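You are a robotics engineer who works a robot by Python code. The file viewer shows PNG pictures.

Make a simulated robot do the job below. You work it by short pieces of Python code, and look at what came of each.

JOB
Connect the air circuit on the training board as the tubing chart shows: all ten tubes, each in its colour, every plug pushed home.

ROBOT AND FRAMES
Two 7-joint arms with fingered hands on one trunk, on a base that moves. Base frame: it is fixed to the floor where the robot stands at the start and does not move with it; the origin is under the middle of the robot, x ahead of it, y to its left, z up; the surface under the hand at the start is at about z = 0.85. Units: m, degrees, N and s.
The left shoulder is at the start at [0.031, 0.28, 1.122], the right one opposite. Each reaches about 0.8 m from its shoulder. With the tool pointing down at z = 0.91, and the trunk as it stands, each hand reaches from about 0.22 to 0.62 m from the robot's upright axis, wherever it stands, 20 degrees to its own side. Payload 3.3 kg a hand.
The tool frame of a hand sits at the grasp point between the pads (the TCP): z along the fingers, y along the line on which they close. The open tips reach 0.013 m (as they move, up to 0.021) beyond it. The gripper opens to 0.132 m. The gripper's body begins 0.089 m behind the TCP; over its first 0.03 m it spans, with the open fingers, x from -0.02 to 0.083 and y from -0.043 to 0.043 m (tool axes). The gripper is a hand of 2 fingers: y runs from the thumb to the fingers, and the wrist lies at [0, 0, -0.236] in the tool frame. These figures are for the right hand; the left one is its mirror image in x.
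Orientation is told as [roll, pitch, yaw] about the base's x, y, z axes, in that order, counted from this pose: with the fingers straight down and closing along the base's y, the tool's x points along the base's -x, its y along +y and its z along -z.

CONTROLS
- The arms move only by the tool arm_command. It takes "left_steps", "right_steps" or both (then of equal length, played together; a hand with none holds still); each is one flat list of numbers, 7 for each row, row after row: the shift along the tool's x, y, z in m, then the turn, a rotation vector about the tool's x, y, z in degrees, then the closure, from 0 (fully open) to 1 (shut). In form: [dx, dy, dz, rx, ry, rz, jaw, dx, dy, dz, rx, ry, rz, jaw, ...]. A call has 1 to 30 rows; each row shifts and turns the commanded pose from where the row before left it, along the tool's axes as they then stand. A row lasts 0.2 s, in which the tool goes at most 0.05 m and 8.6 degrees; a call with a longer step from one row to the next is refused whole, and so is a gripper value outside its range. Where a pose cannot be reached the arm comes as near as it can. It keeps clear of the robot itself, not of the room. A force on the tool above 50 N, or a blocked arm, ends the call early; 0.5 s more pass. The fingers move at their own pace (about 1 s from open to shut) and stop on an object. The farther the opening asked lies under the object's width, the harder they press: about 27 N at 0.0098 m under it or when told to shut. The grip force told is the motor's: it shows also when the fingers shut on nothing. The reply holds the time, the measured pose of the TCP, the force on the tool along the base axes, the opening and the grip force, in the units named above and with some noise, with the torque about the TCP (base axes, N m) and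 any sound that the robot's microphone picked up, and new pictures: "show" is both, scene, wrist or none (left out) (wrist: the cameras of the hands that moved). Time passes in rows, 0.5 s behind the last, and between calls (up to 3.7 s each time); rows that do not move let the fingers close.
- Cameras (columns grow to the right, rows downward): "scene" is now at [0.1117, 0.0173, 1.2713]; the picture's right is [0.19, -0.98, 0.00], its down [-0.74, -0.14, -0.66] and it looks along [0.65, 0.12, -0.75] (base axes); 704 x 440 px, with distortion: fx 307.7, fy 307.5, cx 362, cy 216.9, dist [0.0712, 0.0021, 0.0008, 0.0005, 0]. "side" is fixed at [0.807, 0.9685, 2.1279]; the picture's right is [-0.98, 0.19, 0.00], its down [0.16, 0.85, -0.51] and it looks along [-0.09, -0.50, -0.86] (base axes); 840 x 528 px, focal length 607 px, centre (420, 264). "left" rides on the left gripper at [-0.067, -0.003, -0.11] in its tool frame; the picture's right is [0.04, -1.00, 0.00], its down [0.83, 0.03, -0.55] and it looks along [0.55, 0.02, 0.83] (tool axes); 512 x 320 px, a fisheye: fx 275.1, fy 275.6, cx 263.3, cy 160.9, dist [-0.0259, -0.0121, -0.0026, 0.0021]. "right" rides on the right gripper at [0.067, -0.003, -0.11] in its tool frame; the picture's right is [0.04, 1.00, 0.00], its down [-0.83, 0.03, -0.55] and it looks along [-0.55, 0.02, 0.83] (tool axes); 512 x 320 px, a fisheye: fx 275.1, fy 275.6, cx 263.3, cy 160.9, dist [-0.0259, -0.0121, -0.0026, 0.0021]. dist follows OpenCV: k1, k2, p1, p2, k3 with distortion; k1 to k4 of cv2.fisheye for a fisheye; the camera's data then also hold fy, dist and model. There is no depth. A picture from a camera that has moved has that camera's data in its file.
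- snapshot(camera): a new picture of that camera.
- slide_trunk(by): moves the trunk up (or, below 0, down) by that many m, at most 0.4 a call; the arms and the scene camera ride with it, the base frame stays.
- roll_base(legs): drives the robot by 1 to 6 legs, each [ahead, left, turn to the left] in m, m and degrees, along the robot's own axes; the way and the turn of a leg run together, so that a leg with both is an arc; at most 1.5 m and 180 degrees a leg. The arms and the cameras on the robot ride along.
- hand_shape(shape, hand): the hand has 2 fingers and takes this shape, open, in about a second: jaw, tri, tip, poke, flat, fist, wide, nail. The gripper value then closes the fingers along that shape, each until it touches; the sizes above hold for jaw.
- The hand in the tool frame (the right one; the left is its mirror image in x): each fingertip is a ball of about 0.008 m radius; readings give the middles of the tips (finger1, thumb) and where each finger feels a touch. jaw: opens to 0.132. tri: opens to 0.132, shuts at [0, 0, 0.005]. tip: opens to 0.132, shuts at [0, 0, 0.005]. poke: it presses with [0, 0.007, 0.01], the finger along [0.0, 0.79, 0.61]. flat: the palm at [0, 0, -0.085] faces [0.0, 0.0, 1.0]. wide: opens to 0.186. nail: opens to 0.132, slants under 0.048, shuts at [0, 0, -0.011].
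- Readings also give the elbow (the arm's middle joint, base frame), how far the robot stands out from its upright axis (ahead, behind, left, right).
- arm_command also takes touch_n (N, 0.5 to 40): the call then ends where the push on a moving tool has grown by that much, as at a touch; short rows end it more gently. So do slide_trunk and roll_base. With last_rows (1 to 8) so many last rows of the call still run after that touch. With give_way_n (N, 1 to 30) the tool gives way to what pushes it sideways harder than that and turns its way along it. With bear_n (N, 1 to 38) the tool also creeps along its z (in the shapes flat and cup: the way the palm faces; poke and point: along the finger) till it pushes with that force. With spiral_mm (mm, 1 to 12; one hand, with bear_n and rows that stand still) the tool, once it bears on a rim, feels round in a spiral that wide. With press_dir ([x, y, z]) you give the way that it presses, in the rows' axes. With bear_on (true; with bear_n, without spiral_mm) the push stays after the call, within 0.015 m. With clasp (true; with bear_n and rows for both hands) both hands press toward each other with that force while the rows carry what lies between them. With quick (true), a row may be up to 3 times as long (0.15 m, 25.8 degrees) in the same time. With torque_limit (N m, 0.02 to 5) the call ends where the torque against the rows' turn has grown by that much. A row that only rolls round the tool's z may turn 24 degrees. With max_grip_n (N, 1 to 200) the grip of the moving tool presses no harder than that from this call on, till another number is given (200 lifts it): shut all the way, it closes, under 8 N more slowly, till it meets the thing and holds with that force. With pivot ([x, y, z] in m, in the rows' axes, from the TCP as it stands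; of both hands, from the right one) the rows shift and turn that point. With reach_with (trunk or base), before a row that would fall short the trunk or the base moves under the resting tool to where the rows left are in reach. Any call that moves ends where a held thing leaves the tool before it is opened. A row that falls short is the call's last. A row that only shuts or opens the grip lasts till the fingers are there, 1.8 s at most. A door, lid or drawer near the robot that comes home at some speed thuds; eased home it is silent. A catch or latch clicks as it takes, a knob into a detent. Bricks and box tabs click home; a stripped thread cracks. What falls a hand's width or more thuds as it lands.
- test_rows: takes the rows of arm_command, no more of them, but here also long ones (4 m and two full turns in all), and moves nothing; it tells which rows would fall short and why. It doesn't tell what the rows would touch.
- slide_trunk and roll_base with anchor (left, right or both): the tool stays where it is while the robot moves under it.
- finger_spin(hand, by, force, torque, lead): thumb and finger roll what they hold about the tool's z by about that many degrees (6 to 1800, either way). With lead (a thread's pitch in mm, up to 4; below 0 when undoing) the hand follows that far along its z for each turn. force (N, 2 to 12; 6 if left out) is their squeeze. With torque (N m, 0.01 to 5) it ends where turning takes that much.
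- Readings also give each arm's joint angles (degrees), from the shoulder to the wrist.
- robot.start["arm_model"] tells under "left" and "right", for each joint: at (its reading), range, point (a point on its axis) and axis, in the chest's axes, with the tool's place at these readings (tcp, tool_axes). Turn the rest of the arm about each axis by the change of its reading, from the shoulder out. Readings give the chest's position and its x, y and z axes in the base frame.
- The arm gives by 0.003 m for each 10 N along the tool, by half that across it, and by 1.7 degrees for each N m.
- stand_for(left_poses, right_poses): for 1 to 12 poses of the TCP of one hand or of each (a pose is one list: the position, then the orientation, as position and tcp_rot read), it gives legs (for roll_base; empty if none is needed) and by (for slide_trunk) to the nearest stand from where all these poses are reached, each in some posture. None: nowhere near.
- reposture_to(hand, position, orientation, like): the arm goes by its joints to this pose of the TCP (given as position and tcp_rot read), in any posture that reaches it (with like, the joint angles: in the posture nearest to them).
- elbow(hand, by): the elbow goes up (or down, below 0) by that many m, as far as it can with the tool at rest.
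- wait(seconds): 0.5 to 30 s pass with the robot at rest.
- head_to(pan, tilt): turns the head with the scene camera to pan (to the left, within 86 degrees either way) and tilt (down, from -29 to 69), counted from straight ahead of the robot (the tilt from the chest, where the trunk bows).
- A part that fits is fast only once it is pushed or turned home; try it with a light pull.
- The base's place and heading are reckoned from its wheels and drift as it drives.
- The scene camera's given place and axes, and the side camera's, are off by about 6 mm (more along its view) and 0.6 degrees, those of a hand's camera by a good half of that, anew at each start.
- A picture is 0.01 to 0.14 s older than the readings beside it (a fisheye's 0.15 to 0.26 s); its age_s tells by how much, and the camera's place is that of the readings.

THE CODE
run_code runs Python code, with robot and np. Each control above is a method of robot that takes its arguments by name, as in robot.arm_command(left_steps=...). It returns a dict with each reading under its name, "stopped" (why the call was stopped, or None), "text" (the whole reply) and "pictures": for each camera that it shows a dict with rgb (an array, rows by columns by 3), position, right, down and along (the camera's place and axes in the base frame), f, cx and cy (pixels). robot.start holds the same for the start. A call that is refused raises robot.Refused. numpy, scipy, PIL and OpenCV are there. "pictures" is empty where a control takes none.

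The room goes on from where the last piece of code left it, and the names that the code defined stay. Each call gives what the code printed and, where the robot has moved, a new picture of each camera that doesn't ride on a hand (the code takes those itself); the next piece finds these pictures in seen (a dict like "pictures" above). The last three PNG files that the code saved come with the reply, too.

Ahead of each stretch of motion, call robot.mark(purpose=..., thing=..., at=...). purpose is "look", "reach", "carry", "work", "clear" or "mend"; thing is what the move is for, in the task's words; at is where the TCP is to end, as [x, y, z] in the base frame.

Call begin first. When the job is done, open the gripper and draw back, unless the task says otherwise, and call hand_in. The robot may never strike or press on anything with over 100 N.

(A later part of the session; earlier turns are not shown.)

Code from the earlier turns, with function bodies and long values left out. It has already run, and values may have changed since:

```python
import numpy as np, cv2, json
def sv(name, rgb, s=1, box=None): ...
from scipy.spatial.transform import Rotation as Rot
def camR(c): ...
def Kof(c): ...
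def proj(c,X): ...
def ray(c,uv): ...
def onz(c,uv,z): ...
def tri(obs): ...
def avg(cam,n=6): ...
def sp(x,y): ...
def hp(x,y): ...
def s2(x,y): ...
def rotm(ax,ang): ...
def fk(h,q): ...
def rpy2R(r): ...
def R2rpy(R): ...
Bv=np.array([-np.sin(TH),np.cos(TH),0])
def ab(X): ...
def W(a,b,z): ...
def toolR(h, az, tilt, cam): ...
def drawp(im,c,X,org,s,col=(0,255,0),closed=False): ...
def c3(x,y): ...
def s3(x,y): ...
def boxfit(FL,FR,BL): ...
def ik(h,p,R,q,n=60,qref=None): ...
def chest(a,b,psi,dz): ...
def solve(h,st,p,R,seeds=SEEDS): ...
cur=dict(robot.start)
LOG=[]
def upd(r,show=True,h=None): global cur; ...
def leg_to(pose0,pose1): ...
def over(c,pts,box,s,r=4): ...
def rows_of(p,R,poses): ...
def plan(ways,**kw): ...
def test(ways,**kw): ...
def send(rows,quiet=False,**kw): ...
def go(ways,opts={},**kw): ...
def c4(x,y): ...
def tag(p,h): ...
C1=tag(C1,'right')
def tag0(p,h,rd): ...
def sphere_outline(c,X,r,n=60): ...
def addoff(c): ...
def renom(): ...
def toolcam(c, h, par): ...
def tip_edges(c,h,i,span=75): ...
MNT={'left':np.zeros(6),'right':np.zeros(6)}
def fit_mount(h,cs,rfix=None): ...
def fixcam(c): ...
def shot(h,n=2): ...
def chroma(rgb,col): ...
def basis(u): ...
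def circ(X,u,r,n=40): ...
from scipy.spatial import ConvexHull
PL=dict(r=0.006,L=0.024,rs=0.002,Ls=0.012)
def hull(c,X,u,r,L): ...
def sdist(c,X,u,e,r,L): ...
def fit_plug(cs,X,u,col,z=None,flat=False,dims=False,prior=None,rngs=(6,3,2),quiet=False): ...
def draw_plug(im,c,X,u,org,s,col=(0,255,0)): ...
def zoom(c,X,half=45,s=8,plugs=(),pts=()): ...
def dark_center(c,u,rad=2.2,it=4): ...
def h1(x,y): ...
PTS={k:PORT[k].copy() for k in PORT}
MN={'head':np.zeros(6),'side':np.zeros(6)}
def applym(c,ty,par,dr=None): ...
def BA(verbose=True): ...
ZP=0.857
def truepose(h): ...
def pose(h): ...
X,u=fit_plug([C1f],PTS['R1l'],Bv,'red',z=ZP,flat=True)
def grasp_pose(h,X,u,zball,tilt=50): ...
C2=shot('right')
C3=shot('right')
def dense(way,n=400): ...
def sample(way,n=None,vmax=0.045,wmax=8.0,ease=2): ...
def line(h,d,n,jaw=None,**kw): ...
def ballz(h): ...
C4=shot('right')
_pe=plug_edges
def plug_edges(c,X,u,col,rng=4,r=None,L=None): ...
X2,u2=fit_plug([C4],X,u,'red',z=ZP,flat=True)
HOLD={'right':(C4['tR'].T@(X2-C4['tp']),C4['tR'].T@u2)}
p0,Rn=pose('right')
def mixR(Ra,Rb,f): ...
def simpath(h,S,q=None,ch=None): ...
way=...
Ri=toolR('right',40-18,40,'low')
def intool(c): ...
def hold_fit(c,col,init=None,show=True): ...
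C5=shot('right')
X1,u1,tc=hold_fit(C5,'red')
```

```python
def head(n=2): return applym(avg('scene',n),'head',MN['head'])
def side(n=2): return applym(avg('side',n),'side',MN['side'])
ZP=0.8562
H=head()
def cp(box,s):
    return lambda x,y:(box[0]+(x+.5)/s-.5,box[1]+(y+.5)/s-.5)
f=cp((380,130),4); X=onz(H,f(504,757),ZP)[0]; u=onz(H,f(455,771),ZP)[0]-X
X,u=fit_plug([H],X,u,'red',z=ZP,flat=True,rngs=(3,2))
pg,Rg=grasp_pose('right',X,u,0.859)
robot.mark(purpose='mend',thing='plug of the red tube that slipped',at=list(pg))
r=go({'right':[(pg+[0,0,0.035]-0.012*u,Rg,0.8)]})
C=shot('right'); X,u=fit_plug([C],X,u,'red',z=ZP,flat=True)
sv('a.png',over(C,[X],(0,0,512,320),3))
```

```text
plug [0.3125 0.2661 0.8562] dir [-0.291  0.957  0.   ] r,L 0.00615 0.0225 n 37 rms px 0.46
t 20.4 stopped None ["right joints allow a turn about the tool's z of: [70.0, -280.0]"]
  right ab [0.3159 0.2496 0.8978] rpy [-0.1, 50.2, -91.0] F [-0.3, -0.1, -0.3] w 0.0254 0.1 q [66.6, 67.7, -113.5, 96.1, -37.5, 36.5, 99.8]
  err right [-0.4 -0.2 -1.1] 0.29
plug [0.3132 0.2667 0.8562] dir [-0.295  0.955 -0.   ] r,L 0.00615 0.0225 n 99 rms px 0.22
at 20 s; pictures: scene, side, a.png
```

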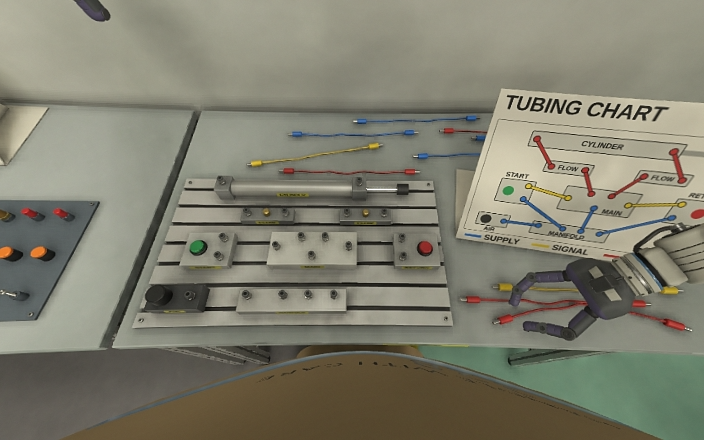

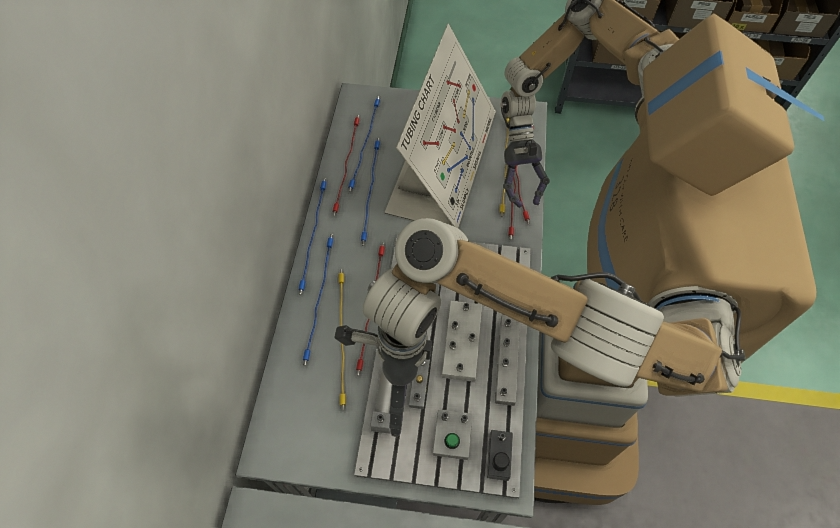

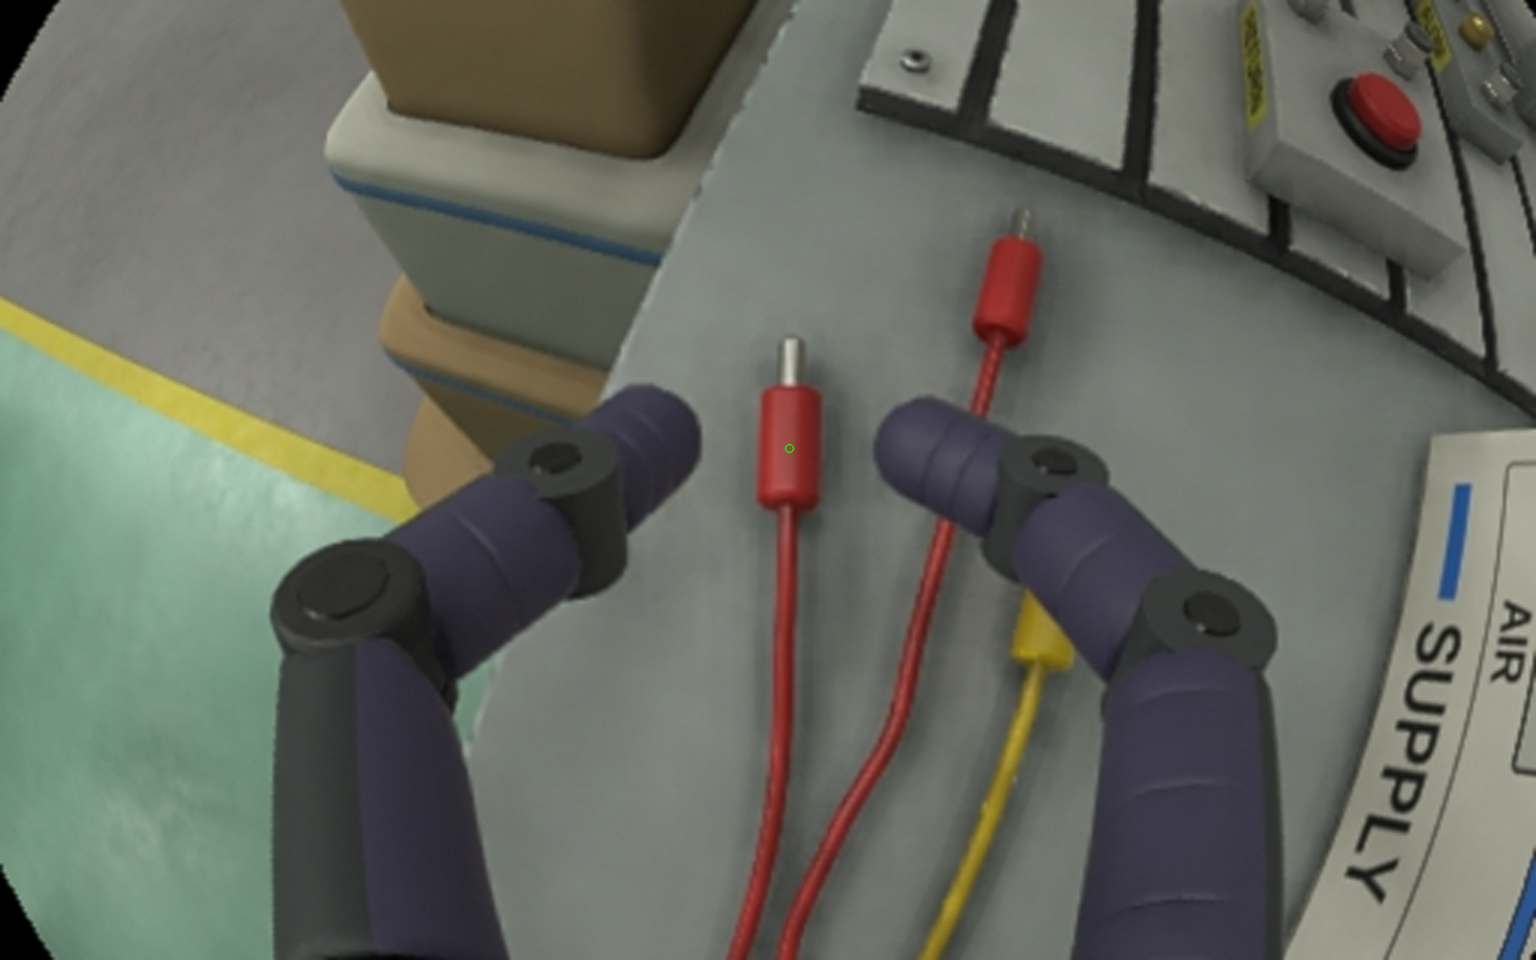

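```python
def upd(r,show=True,h=None):
    global cur
    for hh in('left','right'): cur.pop(hh+'_touch',None)
    for k,v in r.items():
        if k not in('pictures','text'): cur[k]=v
    LOG.append({k:v for k,v in r.items() if k!='pictures'})
    if show:
        skip=('left_','right_','time','trunk travel','robot x','stands out','chest','head pan','right joints allow','left joints allow','stopped in')
        extra=[l for l in r['text'].split('\n') if not l.startswith(skip)]
        print('t',cur['time'],'stopped:',r['stopped'],extra)
        for hh in ([h] if h else ['left','right']):
            tp=np.array(cur[hh+'_fingertips'])*1000
            print(' ',hh,'ab',ab(np.array(cur[hh+'_position'])),'F',cur[hh+'_contact_force'],'w',cur[hh+'_grip_width'],cur[hh+'_finger_force'],'tips',tp.round(1).tolist(),'touch',cur.get(hh+'_touch'),'q',np.round(cur[hh+'_joint angles']).tolist())
    return r
pg,Rg=grasp_pose('right',X,u,0.861)
r=go({'right':[(pg+[0,0,0.012],Rg,0.8),(pg,Rg,0.8)]},vmax=0.02)
def down(h): return list(pose(h)[1].T@np.array([0,0,-1.]))
r=send({'right':np.array([[0,0,0,0,0,0,0.8]]*2)},bear_n=3,press_dir=down('right')); print(ballz('right'))
r=send({'right':np.array([[0,0,0,0,0,0,1.0]]*3)},bear_n=3,press_dir=down('right'),max_grip_n=5); print(ballz('right'))
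r=upd(robot.wait(seconds=0.6),h='right'); print(ballz('right'))
C4=shot('right'); X2,u2=fit_plug([C4],X,u,'red',z=ZP,flat=True); HOLD['right']=(C4['tR'].T@(X2-C4['tp']),C4['tR'].T@u2); print(HOLD)
X1,u1,tc=hold_fit(C4,'red')
sv('a.png',zoom(C4,X,60,8,[(X2,u2)],C4['tp']+C4['tips']@C4['tR'].T))
```

```text
t 21.7 stopped: None []
  right ab [0.3152 0.2642 0.8669] F [0.0, 0.0, 0.2] w 0.0255 0.1 tips [[0.3, 20.5, 4.8], [-0.4, -22.1, 5.1]] touch None q [61.0, 63.0, -113.0, 92.0, -33.0, 35.0, 100.0]
  err right [0.6 2.5 2.4] 0.15
t 22.4 stopped: None []
  right ab [0.315  0.264  0.8646] F [0.1, -0.1, -0.5] w 0.0255 0.0 tips [[0.3, 20.5, 4.8], [-0.4, -22.1, 5.1]] touch None q [61.0, 63.0, -113.0, 92.0, -33.0, 35.0, 100.0]
[[0.3343 0.2745 0.8623]
 [0.2936 0.2618 0.8615]]
t 24.4 stopped: None []
  right ab [0.3151 0.2639 0.8645] F [-0.4, -0.5, 2.6] w 0.0044 4.4 tips [[0.5, 11.7, 4.9], [-0.2, -11.2, 4.9]] touch [[-0.0014, 0.0076, 0.0065], [-0.002, -0.0048, 0.007]] q [61.0, 63.0, -113.0, 92.0, -33.0, 35.0, 100.0]
[[0.3259 0.2721 0.8623]
 [0.3041 0.265  0.8617]]
t 25.0 stopped: None []
  right ab [0.3151 0.2639 0.8645] F [0.0, -0.9, 2.1] w 0.0044 5.4 tips [[0.5, 11.7, 4.9], [-0.2, -11.2, 4.9]] touch [[-0.0017, 0.0067, 0.0076], [-0.0018, -0.0043, 0.0075]] q [61.0, 63.0, -113.0, 92.0, -33.0, 35.0, 100.0]
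[[0.3258 0.2722 0.8623]
 [0.3041 0.265  0.8617]]
plug [0.3159 0.2676 0.8562] dir [-0.265  0.964 -0.   ] r,L 0.00615 0.0225 n 67 rms px 0.55
{'right': (array([-0.0051,  0.0009,  0.0076]), array([0.6412, 0.0285, 0.7669]))}
in tool [-3.3  0.7  4.9] pitch 29.5 side 1.6 tip [ 8.7  1.4 26. ]
at 25 s; pictures: scene, side, a.png
```

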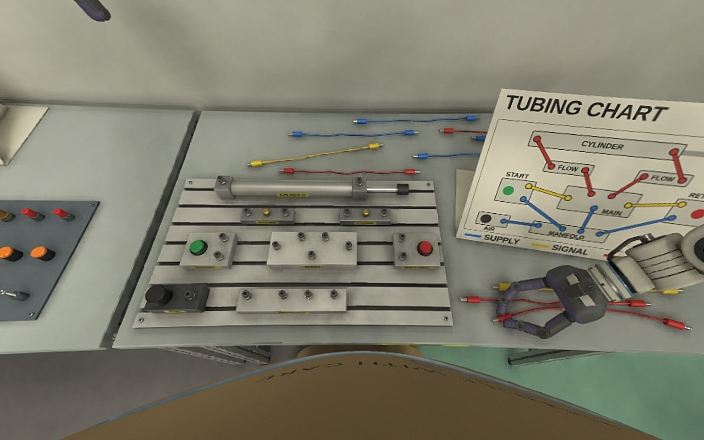

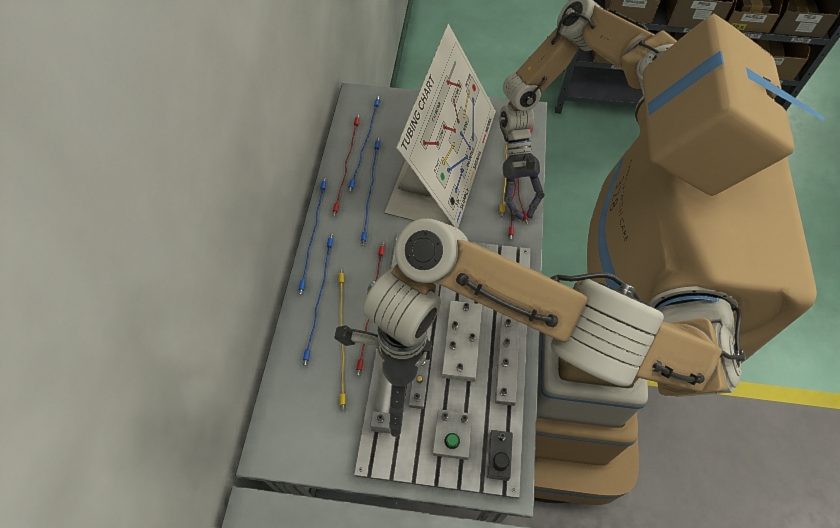

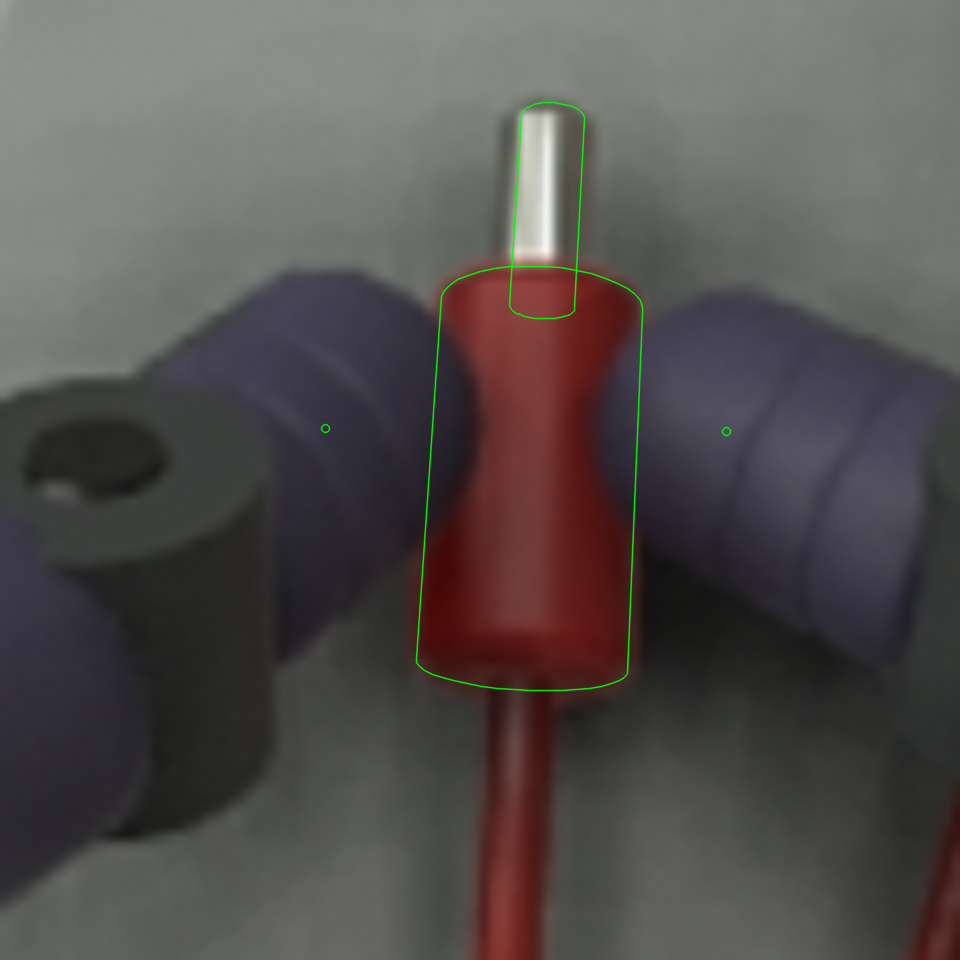

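```python
r=send({'right':np.array([[0,0,0,0,0,0,0.85]])})
r=line('right',-0.002*u+W(0,0,-0.007),7,touch_n=5); print(ballz('right'))
```

```text
t 26.1 stopped: None []
  right ab [0.3141 0.2643 0.8643] F [0.1, -0.3, -0.3] w 0.0193 0.1 tips [[-0.5, 17.8, 5.5], [-0.5, -19.2, 5.1]] touch None q [61.0, 63.0, -113.0, 92.0, -33.0, 35.0, 100.0]
t 27.4 stopped: stopped in row 4 (right hand): the force on the tool changed by as much as was asked; the commanded pose now lies on the row's line, as far along as the tool got []
  right ab [0.3145 0.2636 0.8631] F [-0.2, 0.5, 2.8] w 0.0203 0.0 tips [[-0.5, 17.8, 5.5], [-0.1, -18.0, 3.4]] touch [None, [-0.005, -0.0206, 0.0142]] q [61.0, 62.0, -113.0, 91.0, -33.0, 35.0, 100.0]
[[0.3317 0.2732 0.8587]
 [0.2979 0.2614 0.8603]]
at 27 s; pictures: scene, side
```

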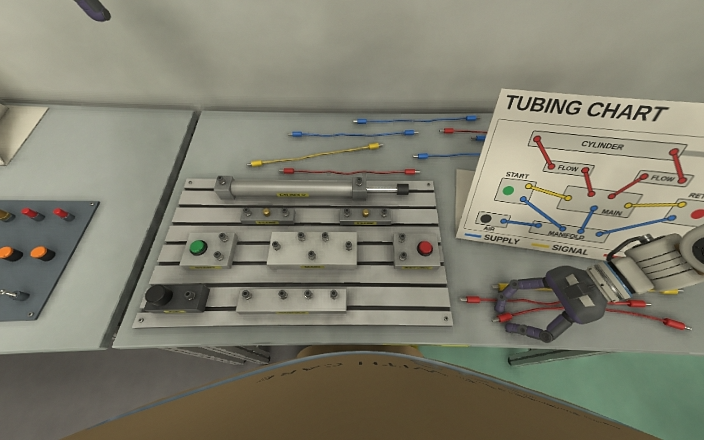

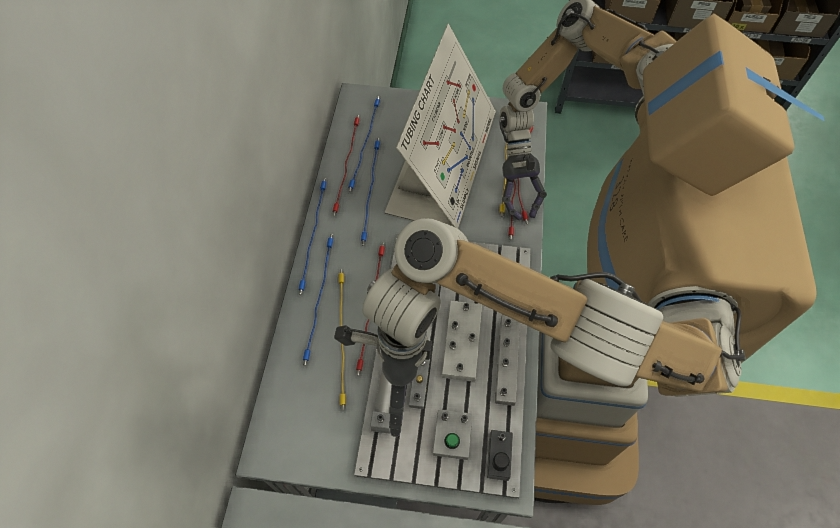

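```python
r=send({'right':np.array([[0,0,0,0,0,0,1.0]]*2)},max_grip_n=5); print(ballz('right'))
C4=shot('right'); X2,u2=fit_plug([C4],X,u,'red',z=ZP,flat=True); HOLD['right']=(C4['tR'].T@(X2-C4['tp']),C4['tR'].T@u2)
X1,u1,tc=hold_fit(C4,'red'); ims=[zoom(tc,X1,45,7,[(X1,u1)])]
r=line('right',W(0,0,0.012),2)
for i in range(3):
    if i: r=upd(robot.wait(seconds=1.0),h='right')
    C=shot('right'); X1,u1,tc=hold_fit(C,'red'); ims.append(zoom(tc,HOLD['right'][0],45,7,[(X1,u1)]))
    if cur['right_grip_width']<0.002: break
while len(ims)<4: ims.append(ims[-1]*0)
sv('a.png',np.vstack([np.hstack(ims[:2]),np.hstack(ims[2:])]))
```

```text
t 28.5 stopped: None []
  right ab [0.3143 0.2636 0.8631] F [-0.1, 0.4, 2.0] w 0.01 2.9 tips [[0.1, 11.8, 5.0], [0.0, -12.6, 3.9]] touch [[-0.0016, 0.0055, 0.0062], [-0.0028, -0.0081, 0.0078]] q [61.0, 62.0, -113.0, 91.0, -33.0, 35.0, 100.0]
[[0.3257 0.2715 0.8594]
 [0.3027 0.2635 0.8601]]
plug [0.3146 0.2669 0.8562] dir [-0.281  0.96  -0.   ] r,L 0.00615 0.0225 n 70 rms px 0.39
in tool [-2.  -0.2  4.6] pitch 31.6 side 0.9 tip [10.7  0.1 25.2]
t 29.4 stopped: None []
  right ab [0.3131 0.2624 0.875 ] F [0.8, 0.3, -0.2] w 0.0072 2.9 tips [[0.5, 11.8, 6.4], [0.3, -13.4, 5.0]] touch [[-0.002, 0.0064, 0.0067], [-0.0024, -0.0063, 0.0059]] q [62.0, 64.0, -112.0, 94.0, -34.0, 34.0, 100.0]
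in tool [-2.5 -0.   5.3] pitch 33.0 side 0.4 tip [10.7  0.2 25.6]
t 30.4 stopped: None []
  right ab [0.3131 0.2624 0.875 ] F [0.4, -0.5, 0.4] w 0.0072 2.9 tips [[0.5, 11.8, 6.4], [0.3, -13.4, 5.0]] touch [[-0.0021, 0.0066, 0.0069], [-0.0021, -0.0057, 0.0062]] q [62.0, 64.0, -112.0, 94.0, -34.0, 35.0, 100.0]
in tool [-2.6 -0.   5.4] pitch 33.1 side 0.4 tip [10.7  0.1 25.7]
t 31.4 stopped: None []
  right ab [0.3131 0.2624 0.875 ] F [-0.5, -0.3, 0.2] w 0.0072 2.5 tips [[0.5, 11.8, 6.4], [0.3, -13.4, 5.0]] touch [[-0.0019, 0.0059, 0.0068], [-0.0023, -0.0068, 0.0068]] q [62.0, 64.0, -112.0, 94.0, -34.0, 35.0, 100.0]
in tool [-2.5 -0.   5.4] pitch 33.1 side 0.5 tip [10.7  0.2 25.7]
at 31 s; pictures: scene, side, a.png
```

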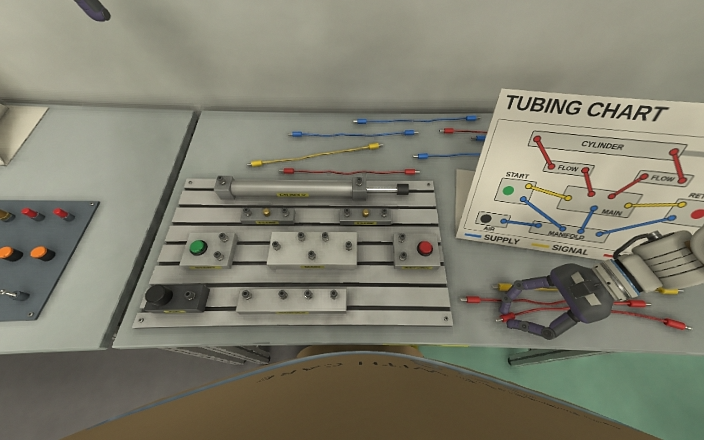

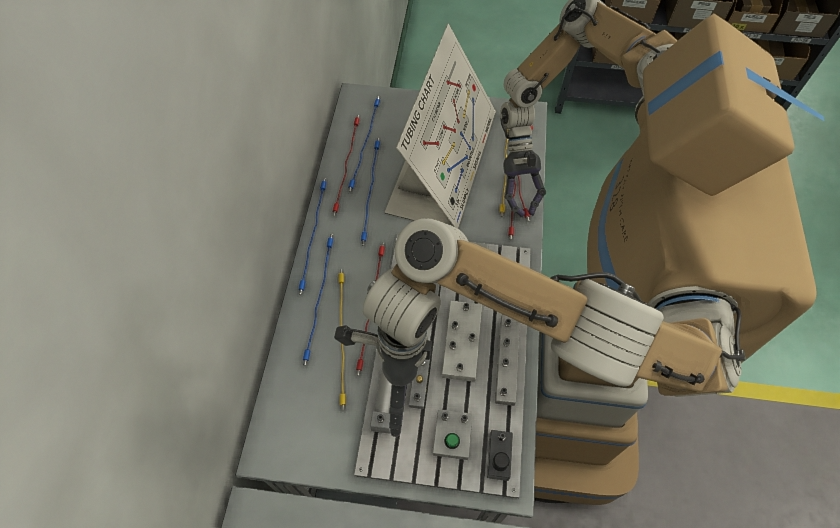

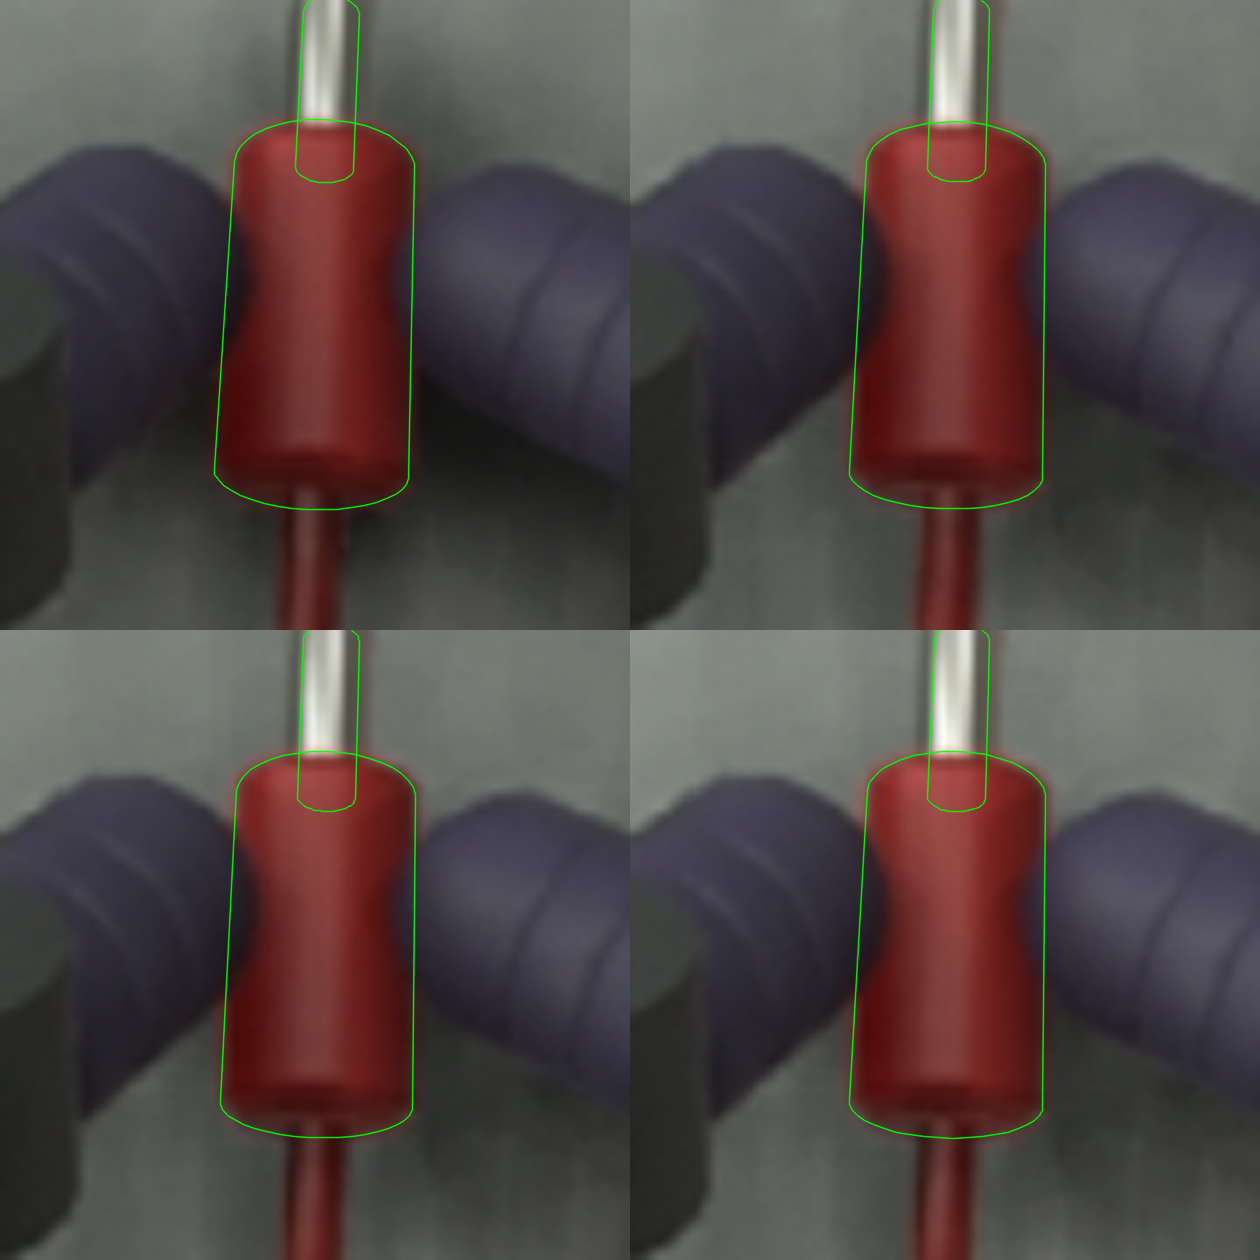

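```python
CH=C
Xl=W(0.3068,0.2498,ZP)
for nm,c in (('C1',fixcam(C1)),('C2',fixcam(C2['raw'])),('C3',fixcam(C3['raw']))):
    print(nm); Xa,ua=fit_plug([c],Xl,Bv,'red',z=ZP,flat=True,dims=True); fit_plug([c],Xl,Bv,'red')
c=fixcam(C3['raw']); Xa,ua=fit_plug([c],Xl,Bv,'red',z=ZP,flat=True)
def raw(c,X,half=42,s=11): 
    im=zoom(c,X,half,s); return np.clip(255*(im/255.)**0.6,0,255).astype(np.uint8)
sv('a.png',np.hstack([raw(c,Xa+0.005*ua),raw(tc,X1+0.005*u1)]))
Xw=CH['tp']+CH['tR']@X1; uw=CH['tR']@u1
H=head(4); S=side(4)
sv('b.png',np.hstack([zoom(H,Xw,25,16,[(Xw,uw)]),zoom(S,Xw,25,16,[(Xw,uw)])]))
```

```text
C1
plug [0.3073 0.2497 0.8562] dir [-0.004  1.    -0.   ] r,L 0.00618 0.02259 n 95 rms px 0.16
plug [0.3073 0.2497 0.8568] dir [ 0.001  0.991 -0.133] r,L 0.00615 0.0225 n 95 rms px 0.14
C2
plug [0.3068 0.25   0.8562] dir [-0.007  1.    -0.   ] r,L 0.00616 0.02306 n 125 rms px 0.45
plug [0.3068 0.2496 0.8578] dir [-0.009  0.993 -0.115] r,L 0.00615 0.0225 n 121 rms px 0.42
C3
plug [0.3067 0.2501 0.8562] dir [-0.007  1.    -0.   ] r,L 0.0062 0.0229 n 126 rms px 0.26
plug [0.3067 0.2497 0.8577] dir [-0.006  0.995 -0.099] r,L 0.00615 0.0225 n 126 rms px 0.25
plug [0.3067 0.2502 0.8562] dir [-0.006  1.    -0.   ] r,L 0.00615 0.0225 n 123 rms px 0.31
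at 31 s; pictures: a.png, b.png
```

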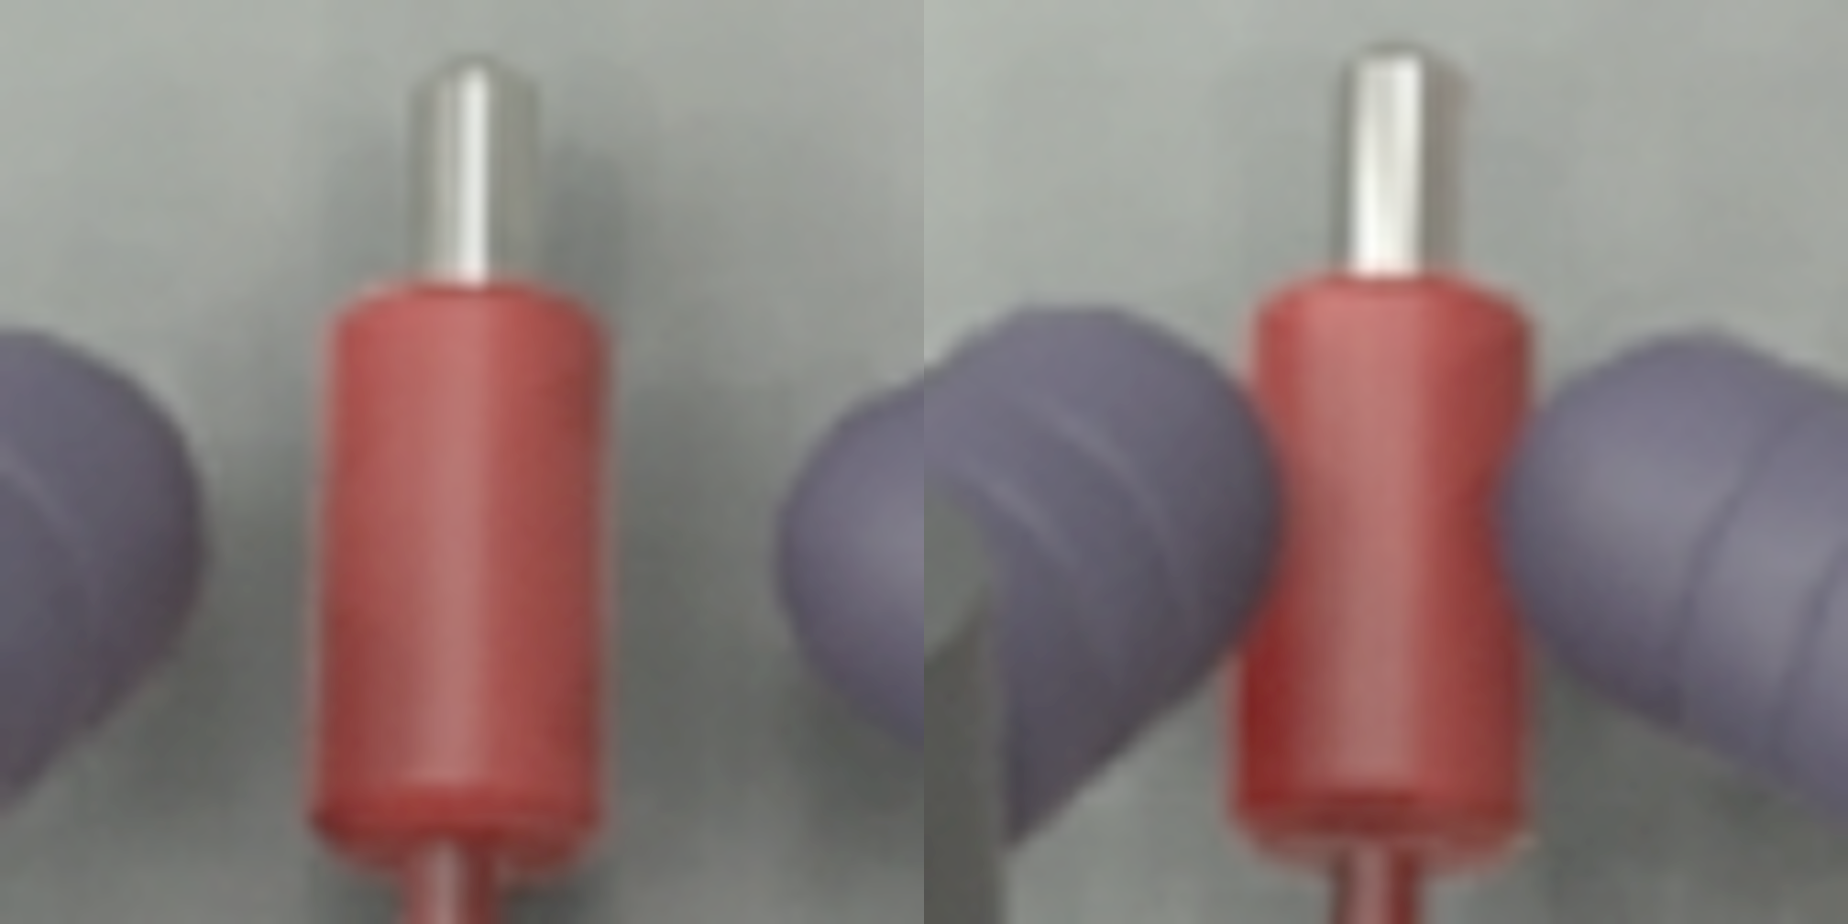

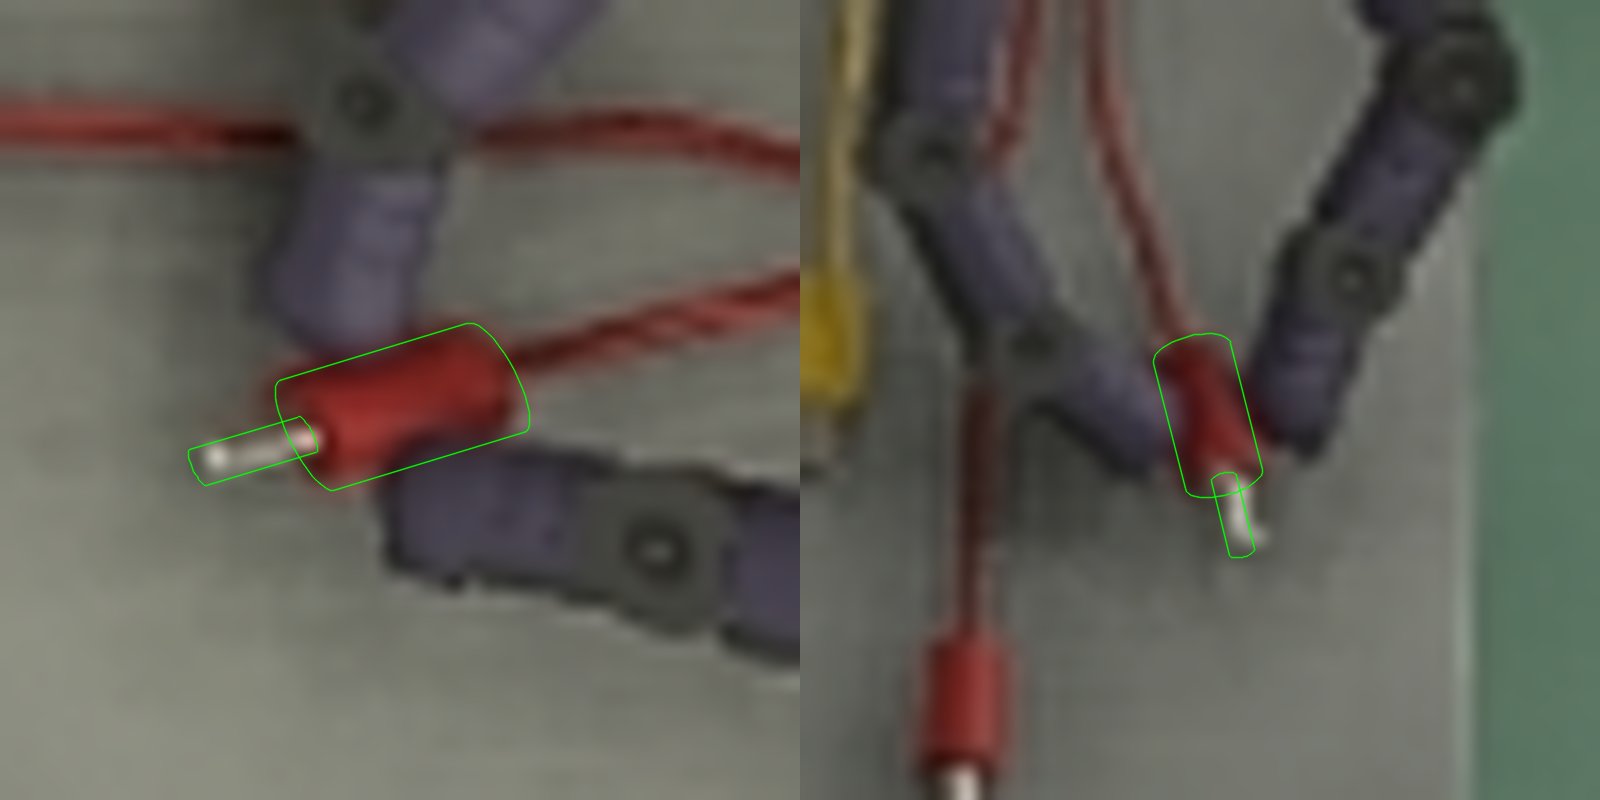

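```python
PL['fil']=0.001; PL['rs']=0.0024
def hull(c,X,u,r,L):
    fl=PL['fil'] if r>0.004 else 0.0005
    pts=proj(c,np.vstack([circ(X+u*s*(L/2-d1),u,r-d2)[:-1] for s in(-1,1) for d1,d2 in((0,fl),(0.3*fl,0.3*fl),(fl,0))])); H=ConvexHull(pts); return pts[H.vertices],H.equations
flats=[fixcam(C1),fixcam(C3['raw'])]
for fl in (0.0005,0.001,0.0015,0.002):
    PL['fil']=fl; print(fl)
    for c in flats: fit_plug([c],Xl,Bv,'red',z=ZP,flat=True,dims=True)
```

```text
0.0005
plug [0.3073 0.2498 0.8562] dir [-0.004  1.    -0.   ] r,L 0.00618 0.02296 n 95 rms px 0.14
plug [0.3067 0.2502 0.8562] dir [-0.007  1.    -0.   ] r,L 0.0062 0.02336 n 126 rms px 0.23
0.001
plug [0.3073 0.2498 0.8562] dir [-0.004  1.    -0.   ] r,L 0.00619 0.02342 n 94 rms px 0.12
plug [0.3067 0.2502 0.8562] dir [-0.007  1.    -0.   ] r,L 0.0062 0.02384 n 127 rms px 0.21
0.0015
plug [0.3073 0.2498 0.8562] dir [-0.004  1.    -0.   ] r,L 0.0062 0.02385 n 94 rms px 0.09
plug [0.3067 0.2502 0.8562] dir [-0.007  1.    -0.   ] r,L 0.00621 0.0243 n 124 rms px 0.18
0.002
plug [0.3073 0.2498 0.8562] dir [-0.004  1.     0.   ] r,L 0.0062 0.02431 n 95 rms px 0.09
plug [0.3067 0.2502 0.8562] dir [-0.008  1.     0.   ] r,L 0.00621 0.02482 n 126 rms px 0.17
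at 31 s; pictures: none, as the robot has not moved
```

```python
PL.update(fil=0.0015,r=0.0062,L=0.0242,Ls=0.012)
for c in flats: fit_plug([c],Xl,Bv,'red')
X1,u1,tc=hold_fit(CH,'red'); HOLD['right']=(X1,u1)
robot.mark(purpose='carry',thing='red tube, to the right FLOW valve',at=list(PTS['FRr']+[0,0,0.015]))
p0,Rn=pose('right')
r=go({'right':[(p0+W(0.003,0.003,0.03),Rn,1),(W(0.39,0.34,1.02),mixR(Rn,Ri,0.45),1)]},vmax=0.02,wmax=4)
C5=shot('right'); X1,u1,tc=hold_fit(C5,'red')
sv('a.png',np.hstack([zoom(tc,X1,60,8,[(X1,u1)]),over(C5,[],(96,0,416,320),3)]))
sv('b.png',over(head(),[],(380,130,704,370),4))
sv('c.png',over(side(),[],(400,60,620,280),5))
```

```text
plug [0.3074 0.2502 0.8548] dir [-0.008  0.996  0.084] r,L 0.0062 0.0242 n 96 rms px 0.12
plug [0.3067 0.2501 0.8565] dir [-0.007  1.    -0.001] r,L 0.0062 0.0242 n 124 rms px 0.18
in tool [-3.3  0.   6.4] pitch 39.0 side 0.4 tip [11.9  0.2 25.1]
t 34.8 stopped: stopped in row 16 (right hand): the held thing left the tool; the commanded pose is now the measured one ['heard: thud']
  right ab [0.3657 0.3148 1.0132] F [0.3, -0.3, -0.7] w 0.0 3.2 tips [[0.1, 6.9, 5.9], [-0.1, -7.1, 5.5]] touch None q [91.0, 64.0, -103.0, 128.0, -56.0, 12.0, 97.0]
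  err right [-22.3 -23.8  -8.8] 15.49
in tool [-3.2  1.2  6.3] pitch 77.9 side 19.0 tip [19.1  9.1 11.1]
at 35 s; pictures: scene, side, a.png, b.png, c.png
```

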